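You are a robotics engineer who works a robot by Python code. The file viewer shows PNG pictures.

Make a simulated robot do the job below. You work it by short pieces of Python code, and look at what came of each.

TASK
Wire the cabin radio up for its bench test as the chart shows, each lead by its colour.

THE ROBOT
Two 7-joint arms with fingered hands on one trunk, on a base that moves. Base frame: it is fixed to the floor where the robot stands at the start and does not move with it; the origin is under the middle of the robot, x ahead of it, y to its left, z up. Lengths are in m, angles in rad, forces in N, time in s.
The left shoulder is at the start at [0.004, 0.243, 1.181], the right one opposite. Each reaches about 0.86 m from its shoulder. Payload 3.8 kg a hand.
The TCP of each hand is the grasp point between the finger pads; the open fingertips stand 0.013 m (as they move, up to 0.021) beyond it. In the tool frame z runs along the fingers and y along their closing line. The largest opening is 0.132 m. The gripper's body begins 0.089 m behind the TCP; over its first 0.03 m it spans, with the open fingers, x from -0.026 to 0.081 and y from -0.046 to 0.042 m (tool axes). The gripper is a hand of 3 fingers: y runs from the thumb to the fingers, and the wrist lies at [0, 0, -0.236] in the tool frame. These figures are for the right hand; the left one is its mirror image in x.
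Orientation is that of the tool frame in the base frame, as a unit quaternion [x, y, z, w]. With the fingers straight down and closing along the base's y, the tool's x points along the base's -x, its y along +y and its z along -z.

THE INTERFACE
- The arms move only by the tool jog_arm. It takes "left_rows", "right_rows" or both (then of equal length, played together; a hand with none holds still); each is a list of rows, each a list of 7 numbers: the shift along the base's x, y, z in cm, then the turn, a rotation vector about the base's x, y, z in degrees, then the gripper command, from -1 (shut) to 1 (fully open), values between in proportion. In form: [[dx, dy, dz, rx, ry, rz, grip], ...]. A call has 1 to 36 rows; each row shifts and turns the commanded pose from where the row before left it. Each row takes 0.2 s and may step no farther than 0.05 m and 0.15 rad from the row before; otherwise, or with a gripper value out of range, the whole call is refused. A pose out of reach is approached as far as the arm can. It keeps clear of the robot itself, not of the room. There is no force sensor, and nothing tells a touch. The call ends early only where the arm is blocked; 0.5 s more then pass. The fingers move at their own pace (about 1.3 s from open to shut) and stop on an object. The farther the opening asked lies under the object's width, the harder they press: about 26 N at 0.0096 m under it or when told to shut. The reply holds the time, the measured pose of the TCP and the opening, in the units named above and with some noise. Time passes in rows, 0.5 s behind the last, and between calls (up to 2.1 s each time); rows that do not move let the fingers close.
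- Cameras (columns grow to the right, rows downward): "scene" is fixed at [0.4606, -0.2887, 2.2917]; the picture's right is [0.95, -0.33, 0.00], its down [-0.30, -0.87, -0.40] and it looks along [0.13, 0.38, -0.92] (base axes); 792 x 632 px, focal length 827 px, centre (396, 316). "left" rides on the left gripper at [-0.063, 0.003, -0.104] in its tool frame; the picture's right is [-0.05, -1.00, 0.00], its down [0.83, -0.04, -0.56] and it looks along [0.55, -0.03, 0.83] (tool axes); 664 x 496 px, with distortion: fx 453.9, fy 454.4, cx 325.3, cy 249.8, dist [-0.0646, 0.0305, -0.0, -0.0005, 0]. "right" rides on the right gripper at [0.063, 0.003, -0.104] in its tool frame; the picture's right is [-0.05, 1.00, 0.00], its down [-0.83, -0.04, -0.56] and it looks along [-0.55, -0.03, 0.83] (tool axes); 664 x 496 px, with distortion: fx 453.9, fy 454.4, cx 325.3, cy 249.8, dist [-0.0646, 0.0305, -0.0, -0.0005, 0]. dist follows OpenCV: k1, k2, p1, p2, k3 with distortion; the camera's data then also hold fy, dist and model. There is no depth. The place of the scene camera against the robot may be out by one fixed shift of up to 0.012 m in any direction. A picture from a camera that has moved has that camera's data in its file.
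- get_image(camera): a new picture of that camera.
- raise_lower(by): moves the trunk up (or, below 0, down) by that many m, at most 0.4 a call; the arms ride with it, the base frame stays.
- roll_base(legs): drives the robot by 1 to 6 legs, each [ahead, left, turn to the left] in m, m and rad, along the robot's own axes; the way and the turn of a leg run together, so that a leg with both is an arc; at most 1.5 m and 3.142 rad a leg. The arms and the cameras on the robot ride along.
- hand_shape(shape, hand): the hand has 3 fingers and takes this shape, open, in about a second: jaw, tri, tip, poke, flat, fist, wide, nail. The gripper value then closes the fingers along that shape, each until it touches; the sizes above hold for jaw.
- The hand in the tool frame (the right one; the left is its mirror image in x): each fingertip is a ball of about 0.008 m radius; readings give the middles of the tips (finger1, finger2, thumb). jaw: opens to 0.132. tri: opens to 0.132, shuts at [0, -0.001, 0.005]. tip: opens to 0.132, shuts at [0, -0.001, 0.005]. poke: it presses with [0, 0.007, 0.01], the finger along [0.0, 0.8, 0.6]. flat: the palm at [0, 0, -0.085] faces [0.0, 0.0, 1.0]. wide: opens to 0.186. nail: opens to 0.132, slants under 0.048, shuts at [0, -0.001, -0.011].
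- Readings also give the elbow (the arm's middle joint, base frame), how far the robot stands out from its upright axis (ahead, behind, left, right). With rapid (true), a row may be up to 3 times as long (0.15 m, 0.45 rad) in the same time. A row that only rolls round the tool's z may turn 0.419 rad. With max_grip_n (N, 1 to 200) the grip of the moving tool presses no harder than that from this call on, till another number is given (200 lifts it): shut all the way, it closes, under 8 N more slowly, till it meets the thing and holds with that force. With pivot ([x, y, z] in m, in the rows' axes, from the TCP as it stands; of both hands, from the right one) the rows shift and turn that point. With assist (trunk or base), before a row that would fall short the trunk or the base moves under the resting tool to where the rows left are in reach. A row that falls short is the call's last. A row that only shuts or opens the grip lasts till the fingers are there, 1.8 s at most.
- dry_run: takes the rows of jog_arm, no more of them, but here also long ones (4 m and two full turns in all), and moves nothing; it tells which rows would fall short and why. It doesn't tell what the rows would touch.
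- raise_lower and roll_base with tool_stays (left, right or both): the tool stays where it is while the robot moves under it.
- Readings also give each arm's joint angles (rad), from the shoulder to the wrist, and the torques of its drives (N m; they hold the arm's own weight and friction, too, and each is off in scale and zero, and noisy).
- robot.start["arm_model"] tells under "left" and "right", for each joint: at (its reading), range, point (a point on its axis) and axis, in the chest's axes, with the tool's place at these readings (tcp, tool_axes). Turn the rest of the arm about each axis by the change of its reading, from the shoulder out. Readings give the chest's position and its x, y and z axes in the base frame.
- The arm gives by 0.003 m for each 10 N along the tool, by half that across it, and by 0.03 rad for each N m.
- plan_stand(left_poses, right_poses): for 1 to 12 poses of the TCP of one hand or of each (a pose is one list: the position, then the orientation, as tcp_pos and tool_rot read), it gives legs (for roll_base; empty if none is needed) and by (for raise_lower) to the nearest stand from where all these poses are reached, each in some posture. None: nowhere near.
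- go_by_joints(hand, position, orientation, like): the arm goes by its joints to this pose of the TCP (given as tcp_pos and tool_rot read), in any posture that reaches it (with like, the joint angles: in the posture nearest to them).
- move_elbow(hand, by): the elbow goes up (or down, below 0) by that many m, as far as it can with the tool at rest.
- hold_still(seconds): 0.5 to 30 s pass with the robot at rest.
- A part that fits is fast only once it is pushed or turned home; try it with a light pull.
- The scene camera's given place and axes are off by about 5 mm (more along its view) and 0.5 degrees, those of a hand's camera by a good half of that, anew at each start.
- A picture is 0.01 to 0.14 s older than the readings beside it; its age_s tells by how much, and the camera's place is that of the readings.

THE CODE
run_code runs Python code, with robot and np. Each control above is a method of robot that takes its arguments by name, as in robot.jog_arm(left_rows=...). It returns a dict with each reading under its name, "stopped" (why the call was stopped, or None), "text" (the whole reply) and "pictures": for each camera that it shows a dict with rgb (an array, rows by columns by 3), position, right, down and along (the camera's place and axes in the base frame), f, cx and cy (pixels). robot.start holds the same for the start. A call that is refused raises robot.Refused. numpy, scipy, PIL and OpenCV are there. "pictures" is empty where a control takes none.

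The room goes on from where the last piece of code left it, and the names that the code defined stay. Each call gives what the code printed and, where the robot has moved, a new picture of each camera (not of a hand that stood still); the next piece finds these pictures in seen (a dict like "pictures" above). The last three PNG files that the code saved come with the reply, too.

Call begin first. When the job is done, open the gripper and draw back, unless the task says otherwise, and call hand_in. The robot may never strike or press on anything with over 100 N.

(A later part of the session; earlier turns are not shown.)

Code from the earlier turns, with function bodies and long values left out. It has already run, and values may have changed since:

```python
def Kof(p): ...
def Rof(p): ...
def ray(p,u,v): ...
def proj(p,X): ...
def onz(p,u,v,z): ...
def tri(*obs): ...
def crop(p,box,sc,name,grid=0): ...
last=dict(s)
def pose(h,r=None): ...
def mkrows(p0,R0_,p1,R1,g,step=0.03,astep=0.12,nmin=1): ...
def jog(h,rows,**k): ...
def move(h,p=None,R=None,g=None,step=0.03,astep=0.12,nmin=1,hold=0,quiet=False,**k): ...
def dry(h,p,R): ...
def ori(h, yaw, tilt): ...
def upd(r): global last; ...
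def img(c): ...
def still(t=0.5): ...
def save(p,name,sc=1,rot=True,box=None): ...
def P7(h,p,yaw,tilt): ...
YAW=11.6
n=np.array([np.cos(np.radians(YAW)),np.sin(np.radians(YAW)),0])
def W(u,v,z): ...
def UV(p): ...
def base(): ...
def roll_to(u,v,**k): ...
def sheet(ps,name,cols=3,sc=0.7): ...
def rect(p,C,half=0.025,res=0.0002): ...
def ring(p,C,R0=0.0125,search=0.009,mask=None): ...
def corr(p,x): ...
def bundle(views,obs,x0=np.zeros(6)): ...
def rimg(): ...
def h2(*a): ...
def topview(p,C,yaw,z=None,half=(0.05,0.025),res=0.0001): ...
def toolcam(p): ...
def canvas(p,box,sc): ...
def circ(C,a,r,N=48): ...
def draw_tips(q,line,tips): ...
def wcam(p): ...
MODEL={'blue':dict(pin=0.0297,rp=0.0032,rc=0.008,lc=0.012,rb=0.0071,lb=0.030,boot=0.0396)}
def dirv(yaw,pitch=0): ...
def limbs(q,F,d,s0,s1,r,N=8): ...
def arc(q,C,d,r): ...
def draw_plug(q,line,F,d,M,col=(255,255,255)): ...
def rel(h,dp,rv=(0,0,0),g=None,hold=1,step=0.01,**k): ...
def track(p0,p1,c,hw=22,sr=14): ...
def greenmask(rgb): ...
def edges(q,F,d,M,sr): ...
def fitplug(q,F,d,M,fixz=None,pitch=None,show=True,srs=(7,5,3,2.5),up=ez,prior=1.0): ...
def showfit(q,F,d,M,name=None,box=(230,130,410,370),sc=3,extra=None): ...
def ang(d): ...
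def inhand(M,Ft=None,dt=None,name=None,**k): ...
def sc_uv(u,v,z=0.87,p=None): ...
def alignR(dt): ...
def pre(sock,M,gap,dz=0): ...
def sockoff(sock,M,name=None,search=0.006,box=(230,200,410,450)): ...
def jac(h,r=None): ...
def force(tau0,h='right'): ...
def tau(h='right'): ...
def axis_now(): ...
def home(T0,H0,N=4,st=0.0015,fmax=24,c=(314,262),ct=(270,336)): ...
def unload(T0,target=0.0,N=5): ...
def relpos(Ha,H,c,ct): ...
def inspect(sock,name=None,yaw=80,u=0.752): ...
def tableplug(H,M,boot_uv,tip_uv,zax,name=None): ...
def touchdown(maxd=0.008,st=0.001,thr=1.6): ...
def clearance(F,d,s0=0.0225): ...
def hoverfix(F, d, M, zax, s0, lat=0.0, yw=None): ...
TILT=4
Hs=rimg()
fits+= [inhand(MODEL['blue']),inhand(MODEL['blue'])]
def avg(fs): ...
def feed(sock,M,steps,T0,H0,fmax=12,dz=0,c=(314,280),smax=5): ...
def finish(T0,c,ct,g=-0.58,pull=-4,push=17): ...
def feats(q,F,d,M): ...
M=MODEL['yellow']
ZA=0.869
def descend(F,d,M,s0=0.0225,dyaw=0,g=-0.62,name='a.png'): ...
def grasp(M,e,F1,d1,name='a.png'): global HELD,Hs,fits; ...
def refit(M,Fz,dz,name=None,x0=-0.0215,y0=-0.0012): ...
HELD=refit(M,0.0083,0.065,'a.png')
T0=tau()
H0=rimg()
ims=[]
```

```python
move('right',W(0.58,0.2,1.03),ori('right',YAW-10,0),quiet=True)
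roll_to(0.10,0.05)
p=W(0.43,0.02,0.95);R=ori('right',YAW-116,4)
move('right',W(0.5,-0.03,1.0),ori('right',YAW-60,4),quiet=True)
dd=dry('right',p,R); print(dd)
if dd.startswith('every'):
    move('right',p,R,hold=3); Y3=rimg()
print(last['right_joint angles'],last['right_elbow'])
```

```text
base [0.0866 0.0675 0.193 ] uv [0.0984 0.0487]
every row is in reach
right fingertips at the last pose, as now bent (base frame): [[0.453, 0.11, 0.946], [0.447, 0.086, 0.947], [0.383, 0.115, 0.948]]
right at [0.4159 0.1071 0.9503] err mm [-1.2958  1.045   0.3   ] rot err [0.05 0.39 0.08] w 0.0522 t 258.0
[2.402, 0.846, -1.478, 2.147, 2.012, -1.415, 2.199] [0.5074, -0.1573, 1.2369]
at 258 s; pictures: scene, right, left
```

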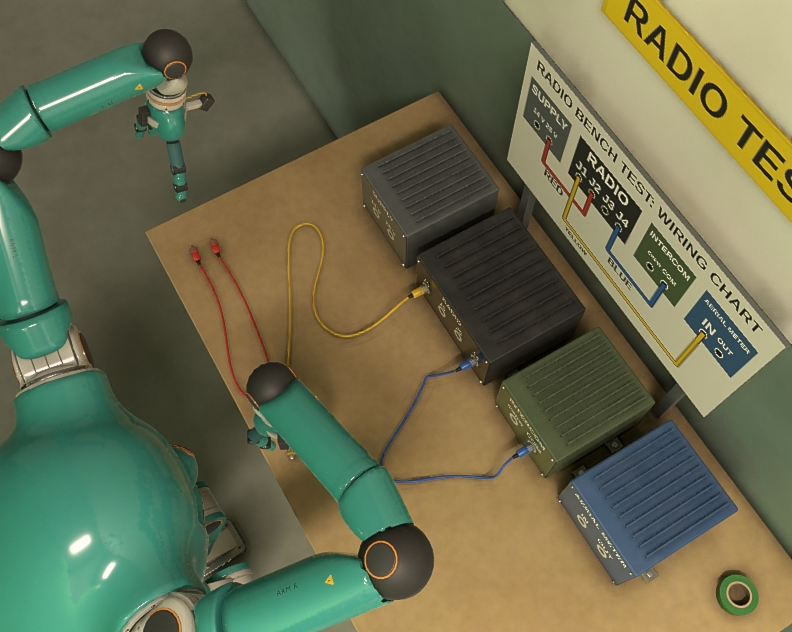

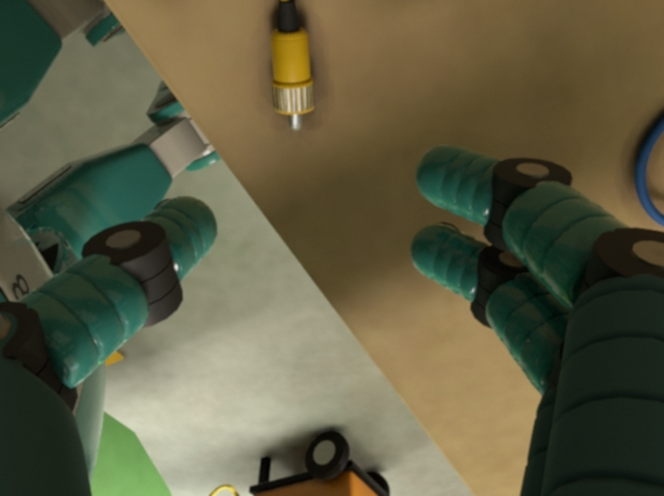

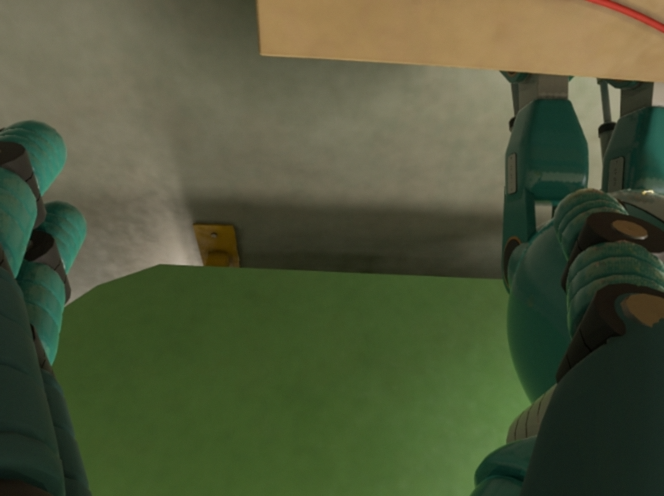

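```python
F,d=tableplug(Y3,M,(287,0),(296.5,129),ZA)
e,F1,d1=descend(F,d,M)
```

```text
fit n 51 rms 0.93 {0: -0.3, 1: 0.8, 10: 0.7, 11: -0.0, 12: -1.3, 20: -0.1}
F [0.4208 0.0285 0.869 ] yaw rel [-116.8863    0.0005]
right at [0.4132 0.1333 0.899 ] err mm [ 0.8044 -0.9068  0.5   ] rot err [-0.25 -0.    0.24] w 0.0251 t 260.2
fit n 51 rms 0.8 {0: -0.2, 1: 0.1, 10: 0.3, 11: 0.0, 12: -0.5, 20: -0.0}
shift [  0.1  -0.2 -30. ] yaw diff 0.2
  down 1 z 0.877 F [-0.4  0.2 -0.1]
  down 2 z 0.8762 F [0.2 0.5 0.3]
  down 3 z 0.8758 F [-0.7  0.7 -0.8]
  down 4 z 0.8761 F [-2.  -0.2 -4.3]
fit n 51 rms 0.91 {0: 0.2, 1: -0.2, 10: 0.2, 11: 0.3, 12: -1.1, 20: 0.2}
shift [-1.1 -1.  -7.1] yaw diff -0.2
at 264 s; pictures: scene, right, a.png
```

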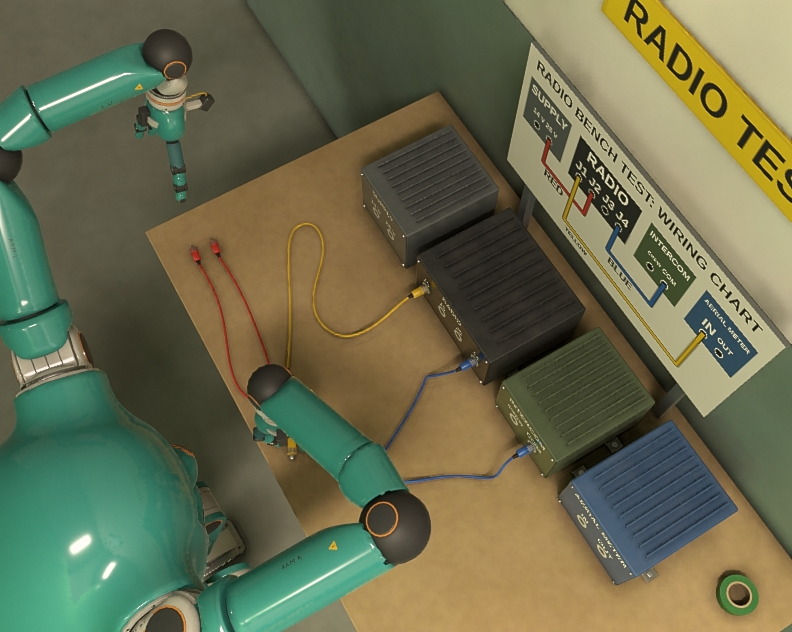

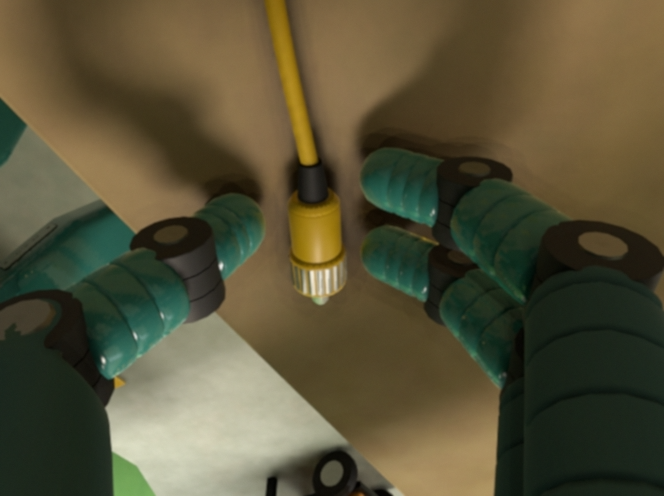

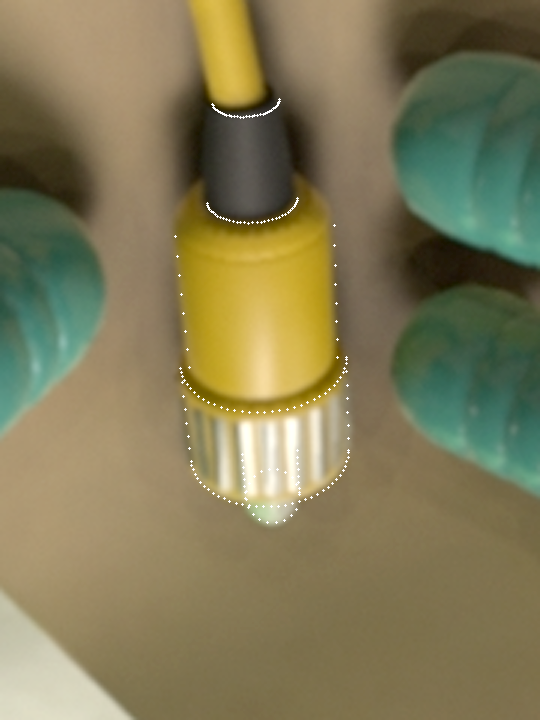

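```python
def grasp(M,e,F1,d1,name='a.png'):
    global HELD,fits,Hs,FZ,DZ
    rel('right',[e[0],e[1],0.0003])
    t,R=pose('right'); H=rimg(); q=wcam(H); F1,d1=fitplug(q,F1,d1,M,fixz=ZA,pitch=0.0,srs=(5,3,2.5))
    HELD=(R.inv().apply(F1-t),R.inv().apply(d1)); print('before closing',HELD[0]*1000,HELD[1])
    FZ=(HELD[0][2]+0.0083)/2; DZ=(HELD[1][2]+0.0698)/2
    r=jog('right',[[0]*6+[-1]]*4,max_grip_n=12); print(r['right_width'],r['right_fingertips'])
    H1=rimg()
    rel('right',[0,0,0.012],step=0.006); rel('right',[0,0,0.03],hold=2)
    HELD=refit(M,FZ,DZ,name,x0=-0.022); Hs=rimg(); print('shift on lifting',track(H1,Hs,(315,272),hw=16,sr=10),track(H1,Hs,(312,200),hw=10,sr=10))
grasp(M,e*0.5,F1,d1)
```

```text
fit n 51 rms 1.01 {0: 0.5, 1: 0.4, 10: -0.3, 11: 0.5, 12: 0.1, 20: -0.5}
before closing [-21.3739  -0.4859   7.514 ] [-0.9973  0.0094  0.073 ]
0.011 [[0.0121, 0.0111, 0.006], [-0.0115, 0.0133, 0.0046], [0.0002, -0.0133, 0.0029]]
fit n 37 rms 0.59 {0: 1.1, 1: -0.3, 10: -0.0, 11: 0.5, 12: 0.2, 20: -0.3}
in hand F [-22.0624  -1.616    7.9263] d [-0.9961 -0.0522  0.0718] world [-119.7912    0.1814] w 0.011
shift on lifting [ 0.   -0.25] [0. 0.]
at 268 s; pictures: scene, right, a.png
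```

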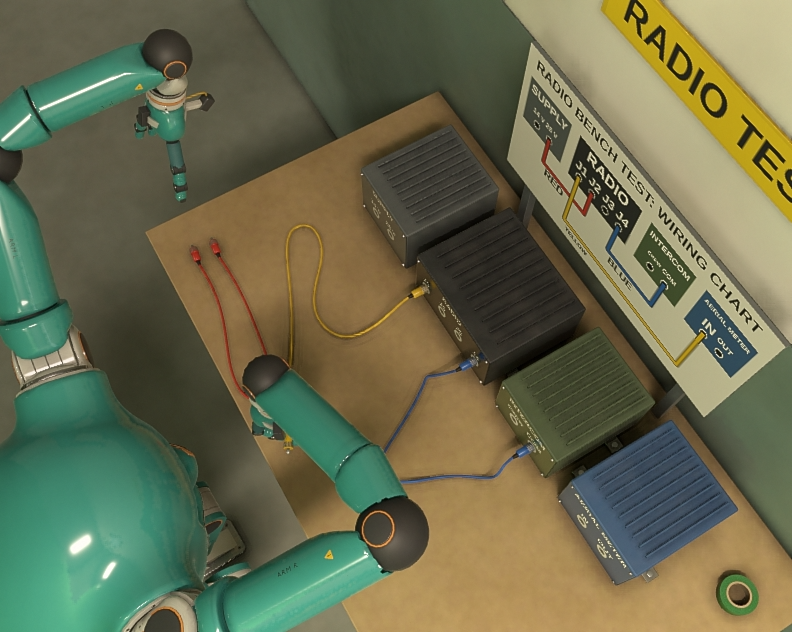

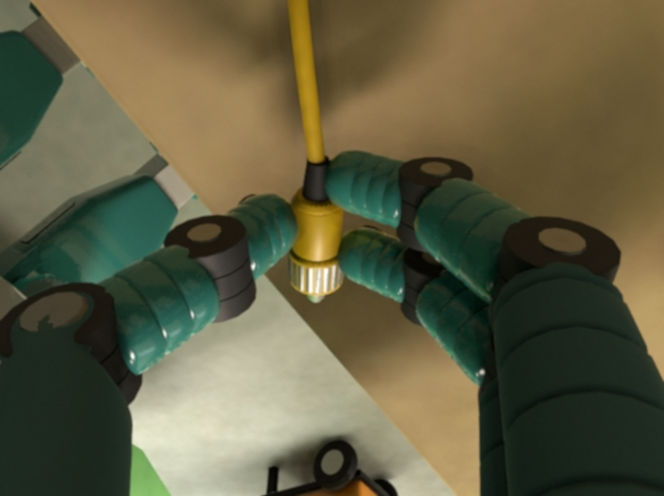

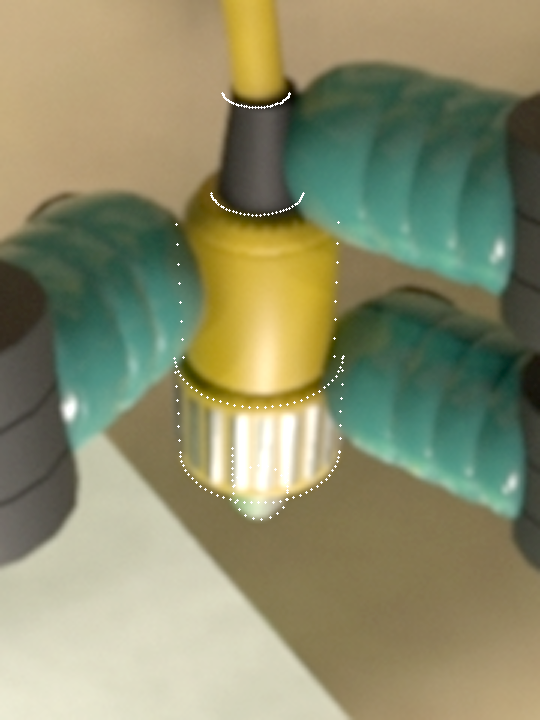

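```python
move('right',W(0.48,-0.03,1.02),ori('right',YAW-95,TILT),step=0.02,quiet=True)
move('right',W(0.62,-0.27,1.02),ori('right',YAW-20,TILT),step=0.02,astep=0.1,quiet=True)
move('right',W(0.68,-0.324,0.95),ori('right',YAW,TILT),step=0.02,astep=0.1,quiet=True)
def lineup(sock,M):
    global HELD
    P_,R_=pre(sock,M,0.035); dd=dry('right',P_+0.052*n,R_); print(UV(P_),dd[:300])
    move('right',P_,R_,step=0.015,hold=2)
    HELD=avg([HELD,refit(M,FZ,DZ,x0=HELD[0][0],y0=HELD[0][1])])
    a,b,H=sockoff(sock,M); e=(a+b)/2
    rel('right',W(e[0]-0.014,e[1],e[2]),hold=2)
    a,b,H=sockoff(sock,M,'a.png',box=(230,140,410,400))
    return (a+b)/2
e=lineup('IN',M)
```

```text
[ 0.7128 -0.3237  0.9189] every row is in reach
right fingertips at the last pose, as now bent (base frame): [[0.801, -0.155, 0.913], [0.824, -0.147, 0.915], [0.819, -0.175, 0.916]]
right at [ 0.7644 -0.1747  0.9184] err mm [ 1.0826 -0.9451 -0.5167] rot err [-0.04 -0.16 -0.1 ] w 0.011 t 278.2
fit n 35 rms 0.47 {0: -0.0, 1: -0.3, 10: 0.0, 11: 0.0, 12: 0.0, 20: -0.2}
in hand F [-21.724  -1.979   7.91 ] d [-0.9949 -0.0707  0.0715] world [-1.1657  0.1614] w 0.011
ring inl 72 r 12.15 off(plane) [32.7  1.5 -0.4] off(radius) [34.9  1.5 -2.1] axis [-0.7  0.3] tcp [ 713.7 -324.8  918.4]
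ring inl 72 r 12.27 off(plane) [13.6 -0.8  0.5] off(radius) [14.3 -0.9 -0.2] axis [-0.7  0.2] tcp [ 732.9 -321.7  917.2]
at 279 s; pictures: scene, right, a.png
```

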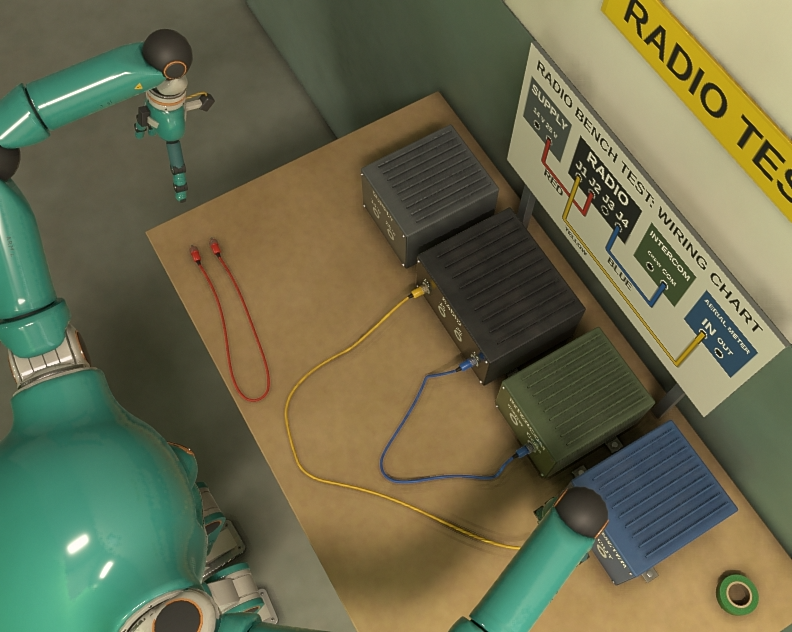

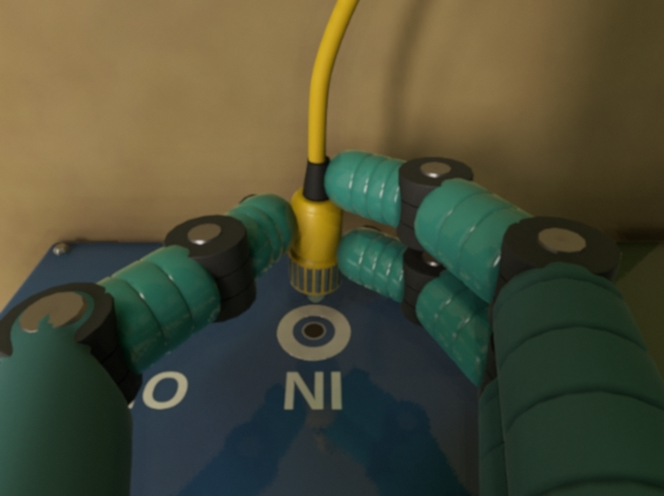

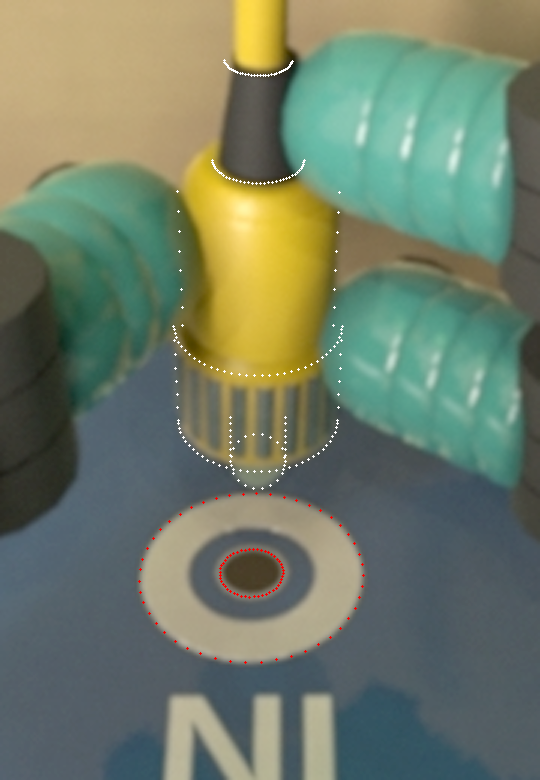

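```python
rel('right',W(0.008,e[1]*0.8,e[2]),hold=2,step=0.004)
a,b,H=sockoff('IN',M); e=(a+b)/2
T0=tau(); H0=rimg(); ims=[]
if abs(e[1])>0.0005 or abs(e[2])>0.0008: rel('right',W(0,e[1]*0.8,e[2]*0.6))
f=feed('IN',M,[0.002]*6,T0,H0,fmax=3.5,c=(315,262))
sheet(ims[-4:],'a.png',cols=4,sc=1)
```

```text
ring inl 58 r 12.06 off(plane) [4.1 0.  2.4] off(radius) [ 6.5 -0.  -0. ] axis [-0.6  0.2] tcp [ 741.7 -323.4  916.9]
0 tcp [ 744.1 -323.2  916.7] F [-0.5 -0.7  0.3] slip [0. 0.] gap [11.4 -0.1  0.8] 57 w 0.011
1 tcp [ 745.1 -323.8  917.8] F [-0.6 -0.3  1.1] slip [0. 0.] gap [10.9  0.2  0.4] 51 w 0.011
2 tcp [ 747.7 -322.4  919.9] F [ 1.1 -0.2  0.4] slip [-0.25 -0.25] gap [ 8.3 -0.5 -0.4] 50 w 0.011
3 tcp [ 748.8 -322.2  919.1] F [ 2.9 -0.3  0.3] slip [ 0.   -0.75] gap [ 7.8 -0.3 -1.2] 45 w 0.011
4 tcp [ 749.8 -323.   920.1] F [ 5.6 -0.6  0.3] slip [ 0.   -1.25] gap [ 4.9 -0.3  0. ] 42 w 0.011
at 283 s; pictures: scene, right, a.png
```

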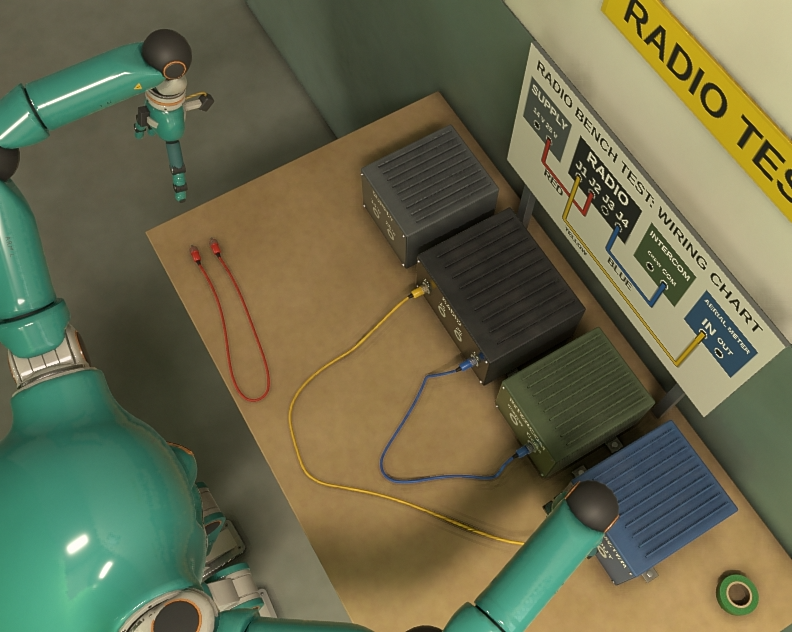

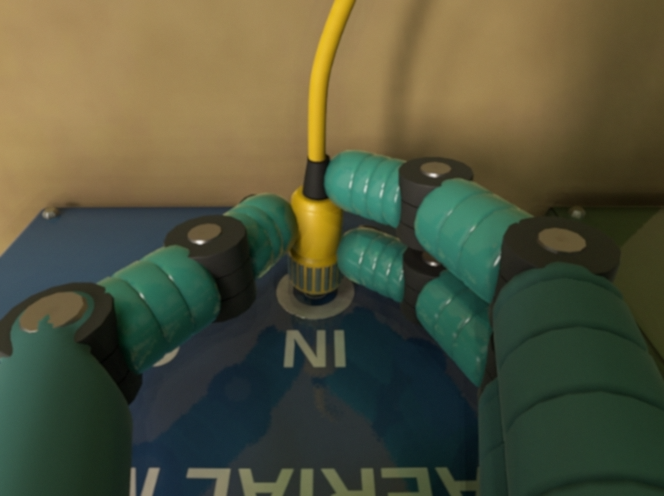

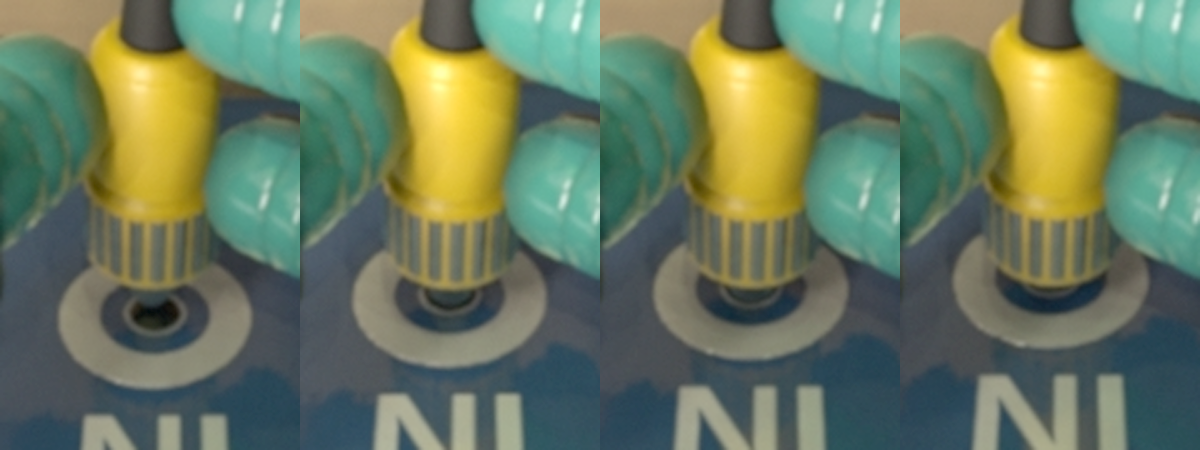

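```python
jog('right',[[0]*6+[-1]]*2,max_grip_n=20); ims=[]
f=feed('IN',M,[0.002]*7,T0,H0,fmax=16,c=(315,262),smax=5)
if f[0]>15 and UV(pose('right')[0])[0]>0.755: H=home(T0,H0,N=2,c=(315,262),ct=(314,332),fmax=21)
sheet(ims[-5:],'a.png',cols=5,sc=0.8)
```

```text
0 tcp [ 750.7 -323.3  919.4] F [ 9.2 -0.7 -0.3] slip [ 0.5  -1.75] gap [ 4.3 -0.2 -1. ] 31 w 0.0103
1 tcp [ 751.2 -323.5  920.9] F [10.9 -1.2 -0.5] slip [ 1. -2.] gap [ 3.3  0.1 -0.2] 34 w 0.0103
2 tcp [ 754.1 -324.2  920.2] F [10.2 -1.2  0.5] slip [ 1.25 -2.  ] gap [ 0.9 -0.1 -1. ] 16 w 0.0103
3 tcp [ 755.5 -322.8  920.4] F [ 9.9 -0.8  0.3] slip [ 1. -2.] gap None  w 0.0103
4 tcp [ 757.8 -323.6  920.3] F [13.9 -1.  -0.3] slip [ 1.25 -2.5 ] gap [-0.4  0.4 -0.9] 17 w 0.0103
5 tcp [ 758.1 -323.7  920.4] F [18.8 -1.5 -0. ] slip [ 1.75 -3.25] gap [-1.8  0.1 -0.2] 18 w 0.0103
0 tcp [ 757.7 -324.4  919. ] F [23.8 -2.1 -0.3] slip [ 2.   -3.75] panel [ 0.5  -0.25] w 0.0103
at 288 s; pictures: scene, right, a.png
```

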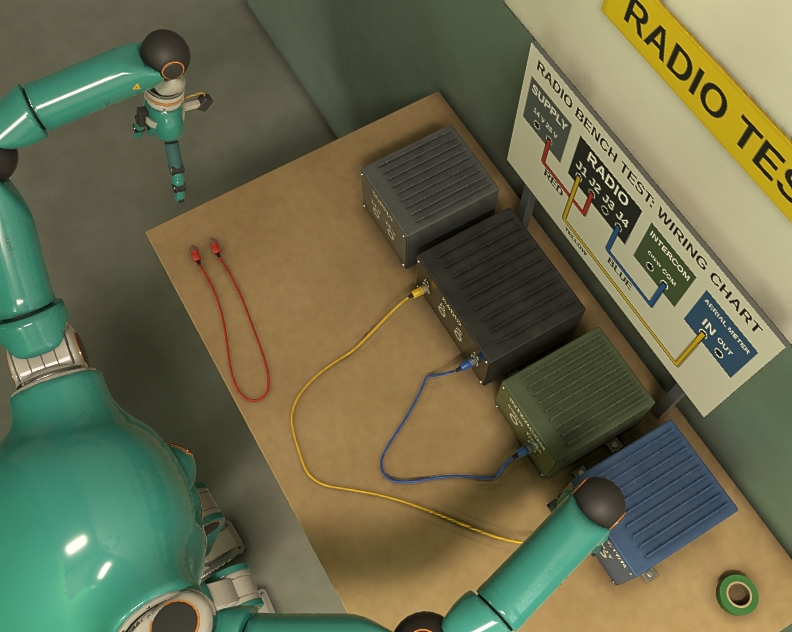

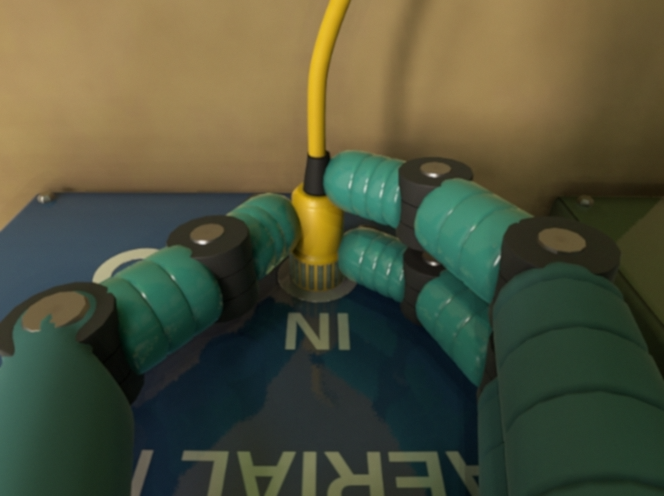

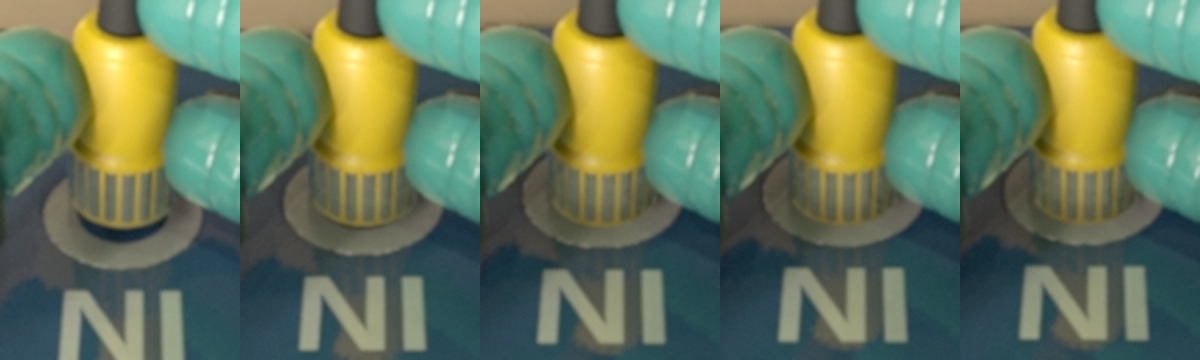

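```python
finish(T0,(316,258),(317,332))
jog('right',[[0]*6+[-0.2]])
im=inspect('IN','a.png',yaw=80,u=0.75)
```

```text
unloaded [0.  0.9 0.4] [-0.25  0.25]
pull [-2.6  1.5  0.1] [-0.75  0.25]
push [17.5  0.5 -2.2] [-0.5   0.25]
unloaded [ 3.   1.2 -1.8] [-0.75  0.  ]
0.0297
at 303 s; pictures: scene, right, a.png
```

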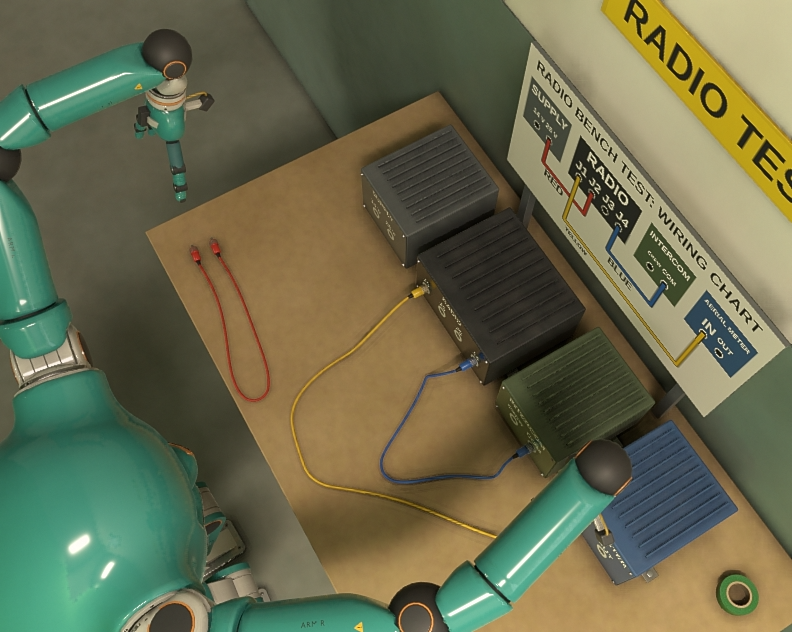

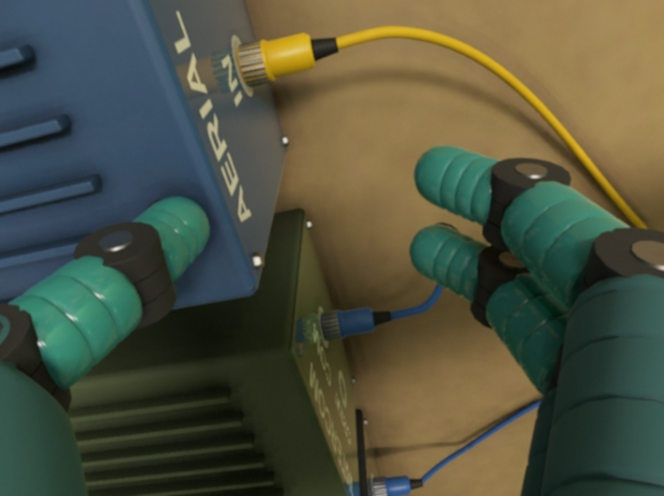

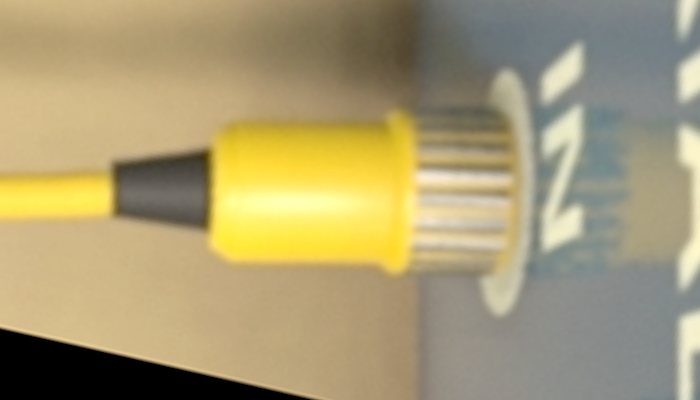

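```python
move('right',W(0.58,-0.10,1.05),ori('right',YAW+10,0),quiet=True)
roll_to(0.10,0.46)
move('right',W(0.47,0.45,0.96),ori('right',YAW-5,-10),hold=3,g=0.0); RD1=rimg()
p=W(0.485,0.465,0.95);R=ori('right',YAW+83,4)
dd=dry('right',p,R); print(dd)
if dd.startswith('every'):
    move('right',p,R,hold=3); RD2=rimg()
print(last['right_joint angles'],last['right_elbow'])
save(RD1,'a.png')
```

```text
base [0.0019 0.4758 0.202 ] uv [0.0975 0.4657]
right at [0.3685 0.5342 0.9584] err mm [-1.4153 -1.1155 -1.6   ] rot err [0.01 0.   0.08] w 0.0652 t 311.6
every row is in reach
right fingertips at the last pose, as now bent (base frame): [[0.343, 0.538, 0.945], [0.341, 0.562, 0.947], [0.425, 0.556, 0.947]]
right at [0.3819 0.5523 0.951 ] err mm [ 0.3072 -0.7253  1.    ] rot err [ 0.22 -0.15 -0.15] w 0.0652 t 314.9
[2.105, 0.817, -1.194, 2.019, 1.792, -1.571, -1.33] [0.4474, 0.2475, 1.1578]
at 315 s; pictures: scene, right, left, a.png
```

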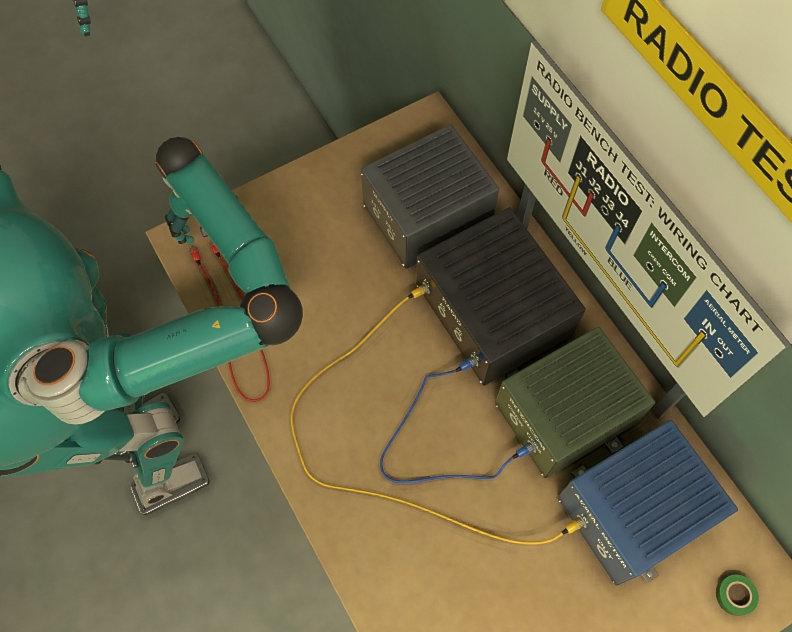

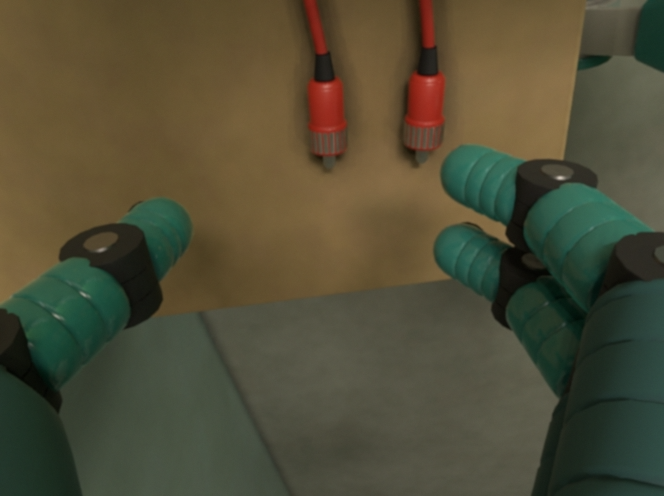

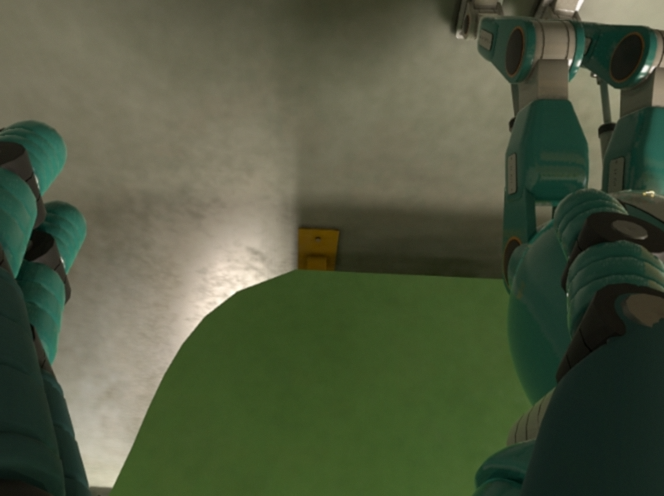

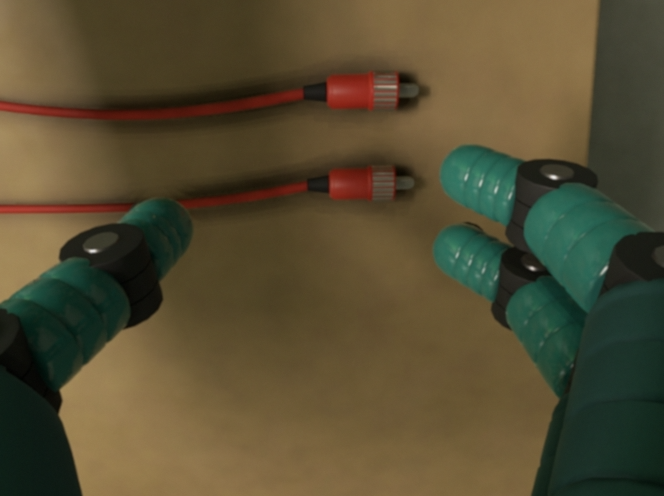

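```python
q=wcam(RD1); print('length',np.linalg.norm(onz(q,307,185,ZA)-onz(q,415,183,ZA)))
M=MODEL['red']=dict(MODEL['yellow'])
F,d=tableplug(RD2,M,(322,53),(329.5,169),ZA)
e,F1,d1=descend(F,d,M,g=-0.66)
```

```text
length 0.048875960046427386
fit n 51 rms 0.65 {0: 0.2, 1: -0.0, 10: 0.3, 11: -0.5, 12: 0.2, 20: -0.0}
F [0.4841 0.4803 0.869 ] yaw rel [83.5676  0.0058]
right at [0.3789 0.5456 0.8973] err mm [-0.7877  0.178  -1.2   ] rot err [-0.04  0.38  0.04] w 0.0232 t 317.1
fit n 48 rms 0.68 {0: 0.7, 1: 0.1, 10: 0.4, 11: -0.3, 12: -0.0, 20: -0.0}
shift [  1.7   0.7 -28.3] yaw diff 0.4
  down 1 z 0.8775 F [-0.4  0.3 -0.8]
  down 2 z 0.8765 F [ 0.1  0.3 -2.2]
fit n 50 rms 0.75 {0: 0.2, 1: -0.0, 10: -0.3, 11: 0.0, 12: 0.5, 20: -0.3}
shift [ 1.7 -1.2 -7.5] yaw diff 0.5
at 320 s; pictures: scene, right, a.png
```

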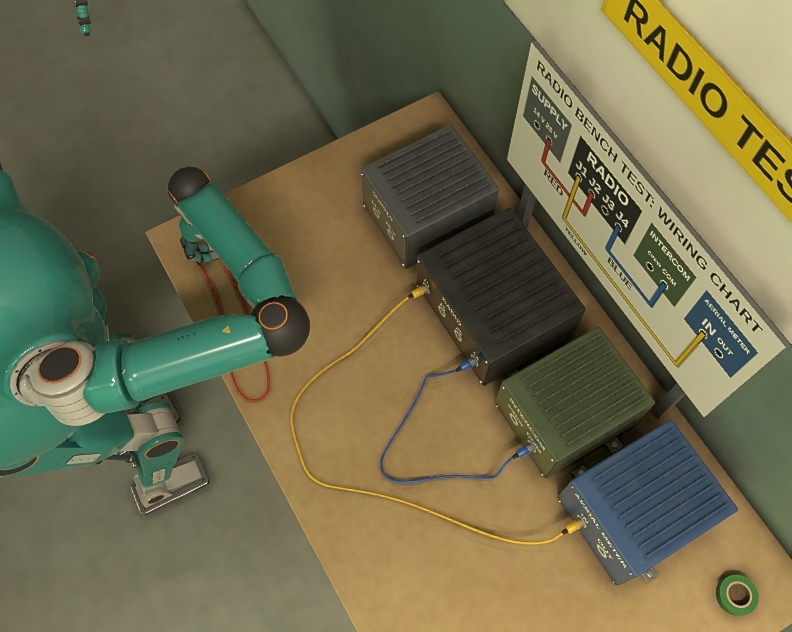

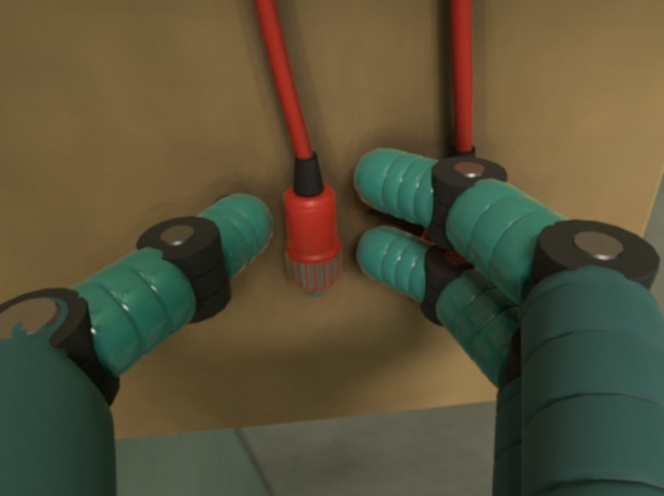

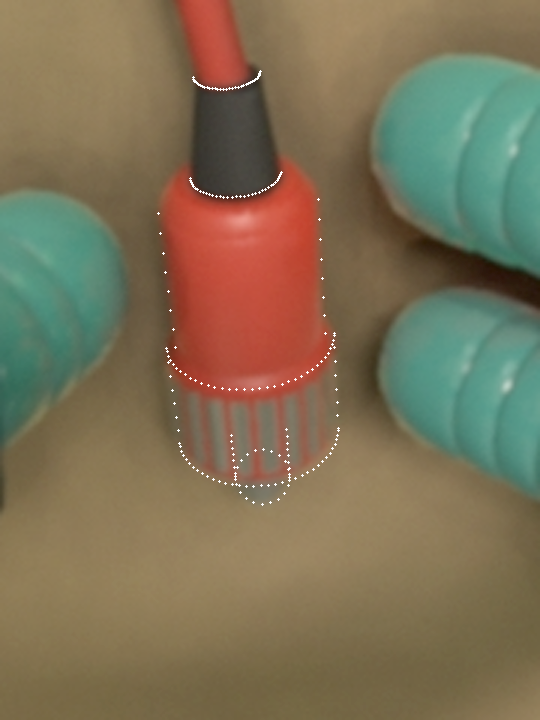

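```python
rel('right',[e[0],e[1],0.001])
touchdown(maxd=0.005,thr=1.5)
rel('right',[0,0,0.0008])
e,F1,d1,q=hoverfix(F1,d1,M,ZA,0.0225)
grasp(M,e*0.5,F1,d1)
```

```text
down 1 z 0.8777 F [ 0.2  0.8 -1.3]
  down 2 z 0.8774 F [ 0.4  0.7 -1.6]
fit n 50 rms 0.75 {0: 0.5, 1: -0.1, 10: 0.2, 11: -0.1, 12: -0.0, 20: 0.2}
shift [-0.3  0.9 -9.1] yaw diff 0.8
fit n 51 rms 0.75 {0: 0.5, 1: 0.0, 10: 0.2, 11: -0.2, 12: -0.0, 20: 0.2}
before closing [-22.6922   0.8525  10.8127] [-0.9975  0.0153  0.0695]
0.0091 [[0.0117, 0.0104, 0.0048], [-0.0123, 0.0123, 0.0046], [-0.0001, -0.0135, 0.0042]]
fit n 27 rms 0.74 {0: -0.1, 1: 0.0, 10: 0.1, 11: -0.2, 12: 0.1, 20: -0.2}
in hand F [-21.2617  -0.5366   9.5534] d [-0.9965 -0.0464  0.0696] world [80.9461 -0.0212] w 0.0079
shift on lifting [-0.25 -1.  ] [ 0.   -3.25]
at 326 s; pictures: scene, right, a.png
```

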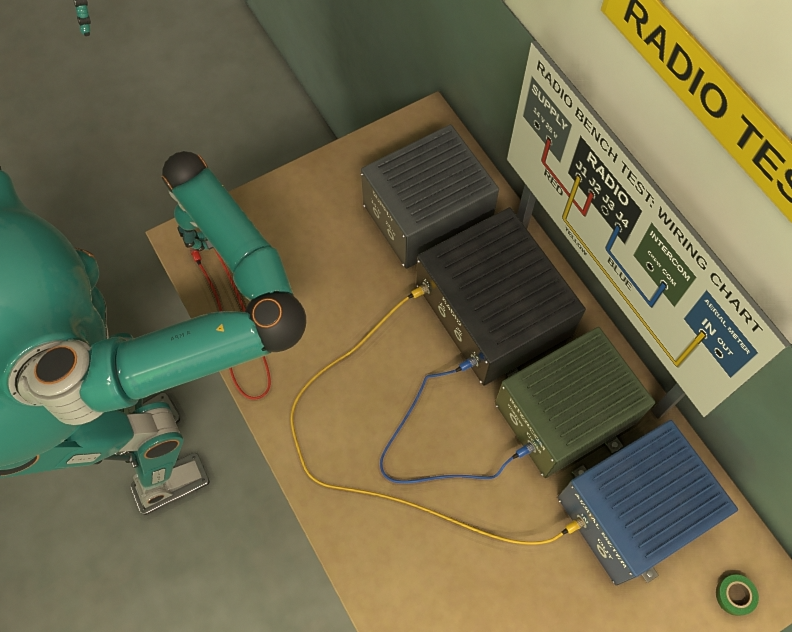

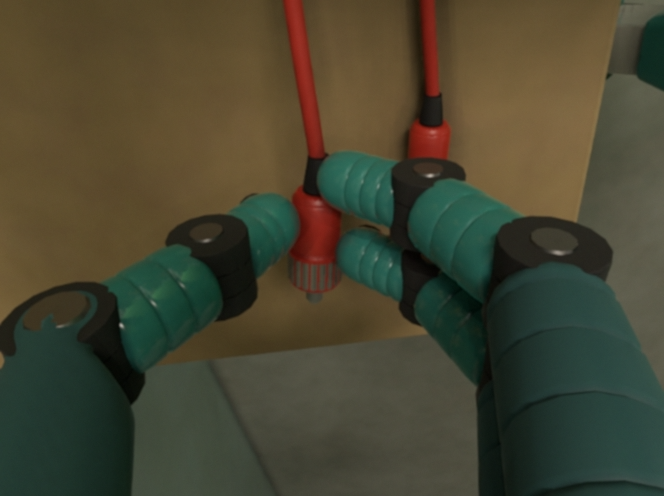

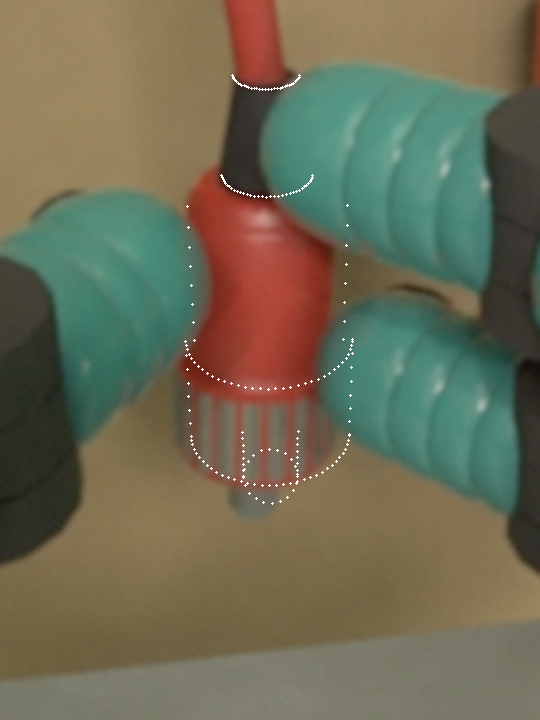

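```python
move('right',W(0.58,0.34,0.92),ori('right',YAW+35,TILT),step=0.015,astep=0.1,hold=1)
move('right',W(0.58,0.34,0.8795),ori('right',YAW+35,TILT),step=0.01,hold=2)
r=jog('right',[[0]*6+[-0.62]]*3); print(r['right_width'])
t,R=pose('right'); F=t+R.apply([-0.022,-0.002,0]); F[2]=ZA; d=dirv(YAW+31)
e,F1,d1,q=hoverfix(F,d,M,ZA,0.0225)
showfit(q,F1,d1,M,'a.png')
```

```text
right at [0.4997 0.4504 0.9207] err mm [-0.0872  0.7192  0.7   ] rot err [-0.23  0.04 -0.3 ] w 0.0001 t 328.8
right at [0.502  0.4502 0.8798] err mm [2.2128 0.5192 0.3   ] rot err [ 0.1  -0.21  0.37] w 0.0001 t 330.3
0.026
fit n 45 rms 1.04 {0: -0.4, 1: 0.6, 10: 0.2, 11: -0.2, 12: -0.1, 20: 0.1}
shift [ -0.2  -1.  -10.7] yaw diff -0.4
at 333 s; pictures: scene, right, a.png
```

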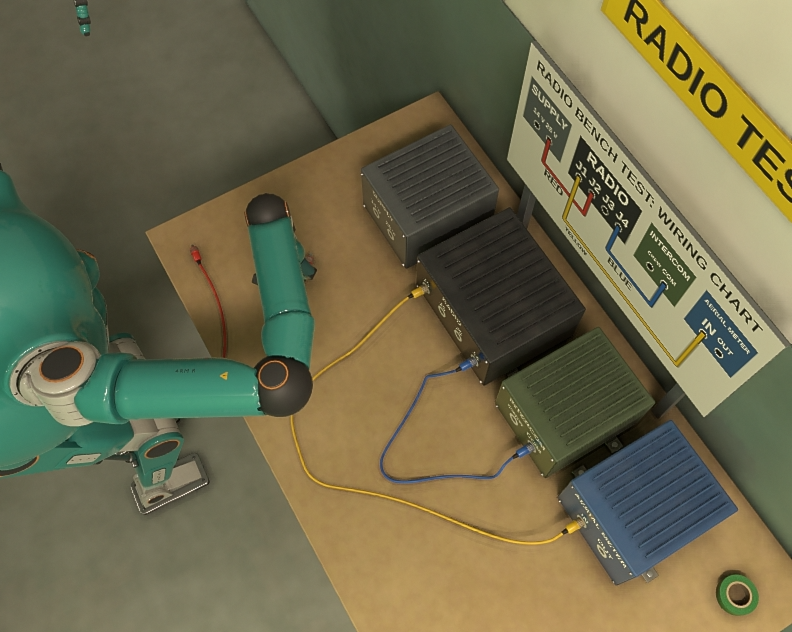

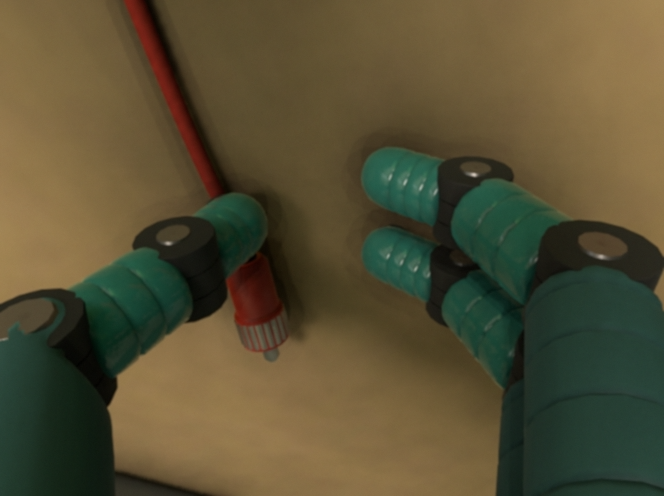

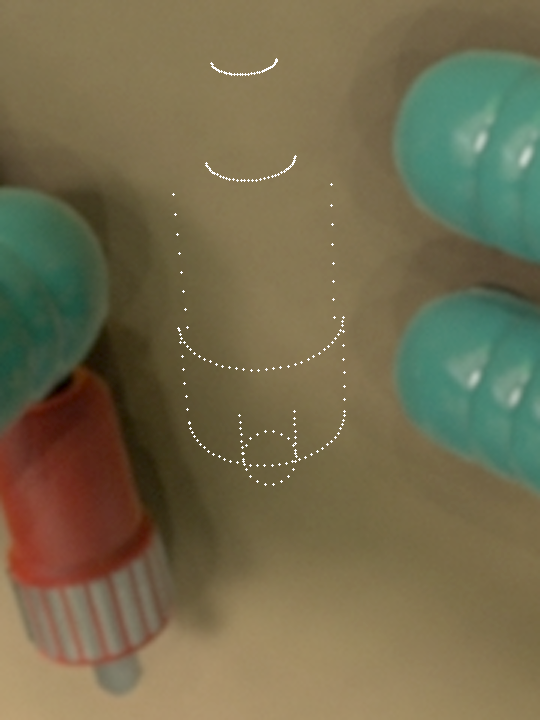

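```python
q=wcam(rimg()); a=onz(q,271,360,ZA); b=onz(q,213,195,0.866); d=(a-b); d[2]=0; d/=np.linalg.norm(d)
rel('right',[0,0,0.02]); 
Gp=a-0.031*d; Gp[2]=0.93
move('right',Gp,ori('right',ang(d)[0],TILT),hold=3)
RD3=rimg(); q=wcam(RD3)
F,d=tableplug(RD3,M,proj(q,a-0.0485*d),proj(q,a),ZA,'a.png')
```

```text
right at [0.5441 0.4598 0.9296] err mm [ 0.4765  1.2141 -0.4   ] rot err [-0.28  0.14 -0.4 ] w 0.025 t 334.9
fit n 46 rms 1.0 {0: 0.8, 1: -0.0, 10: -0.4, 11: 0.0, 20: 0.3}
F [0.641  0.3551 0.869 ] yaw rel [37.6708  0.0044]
at 335 s; pictures: scene, right, a.png
```

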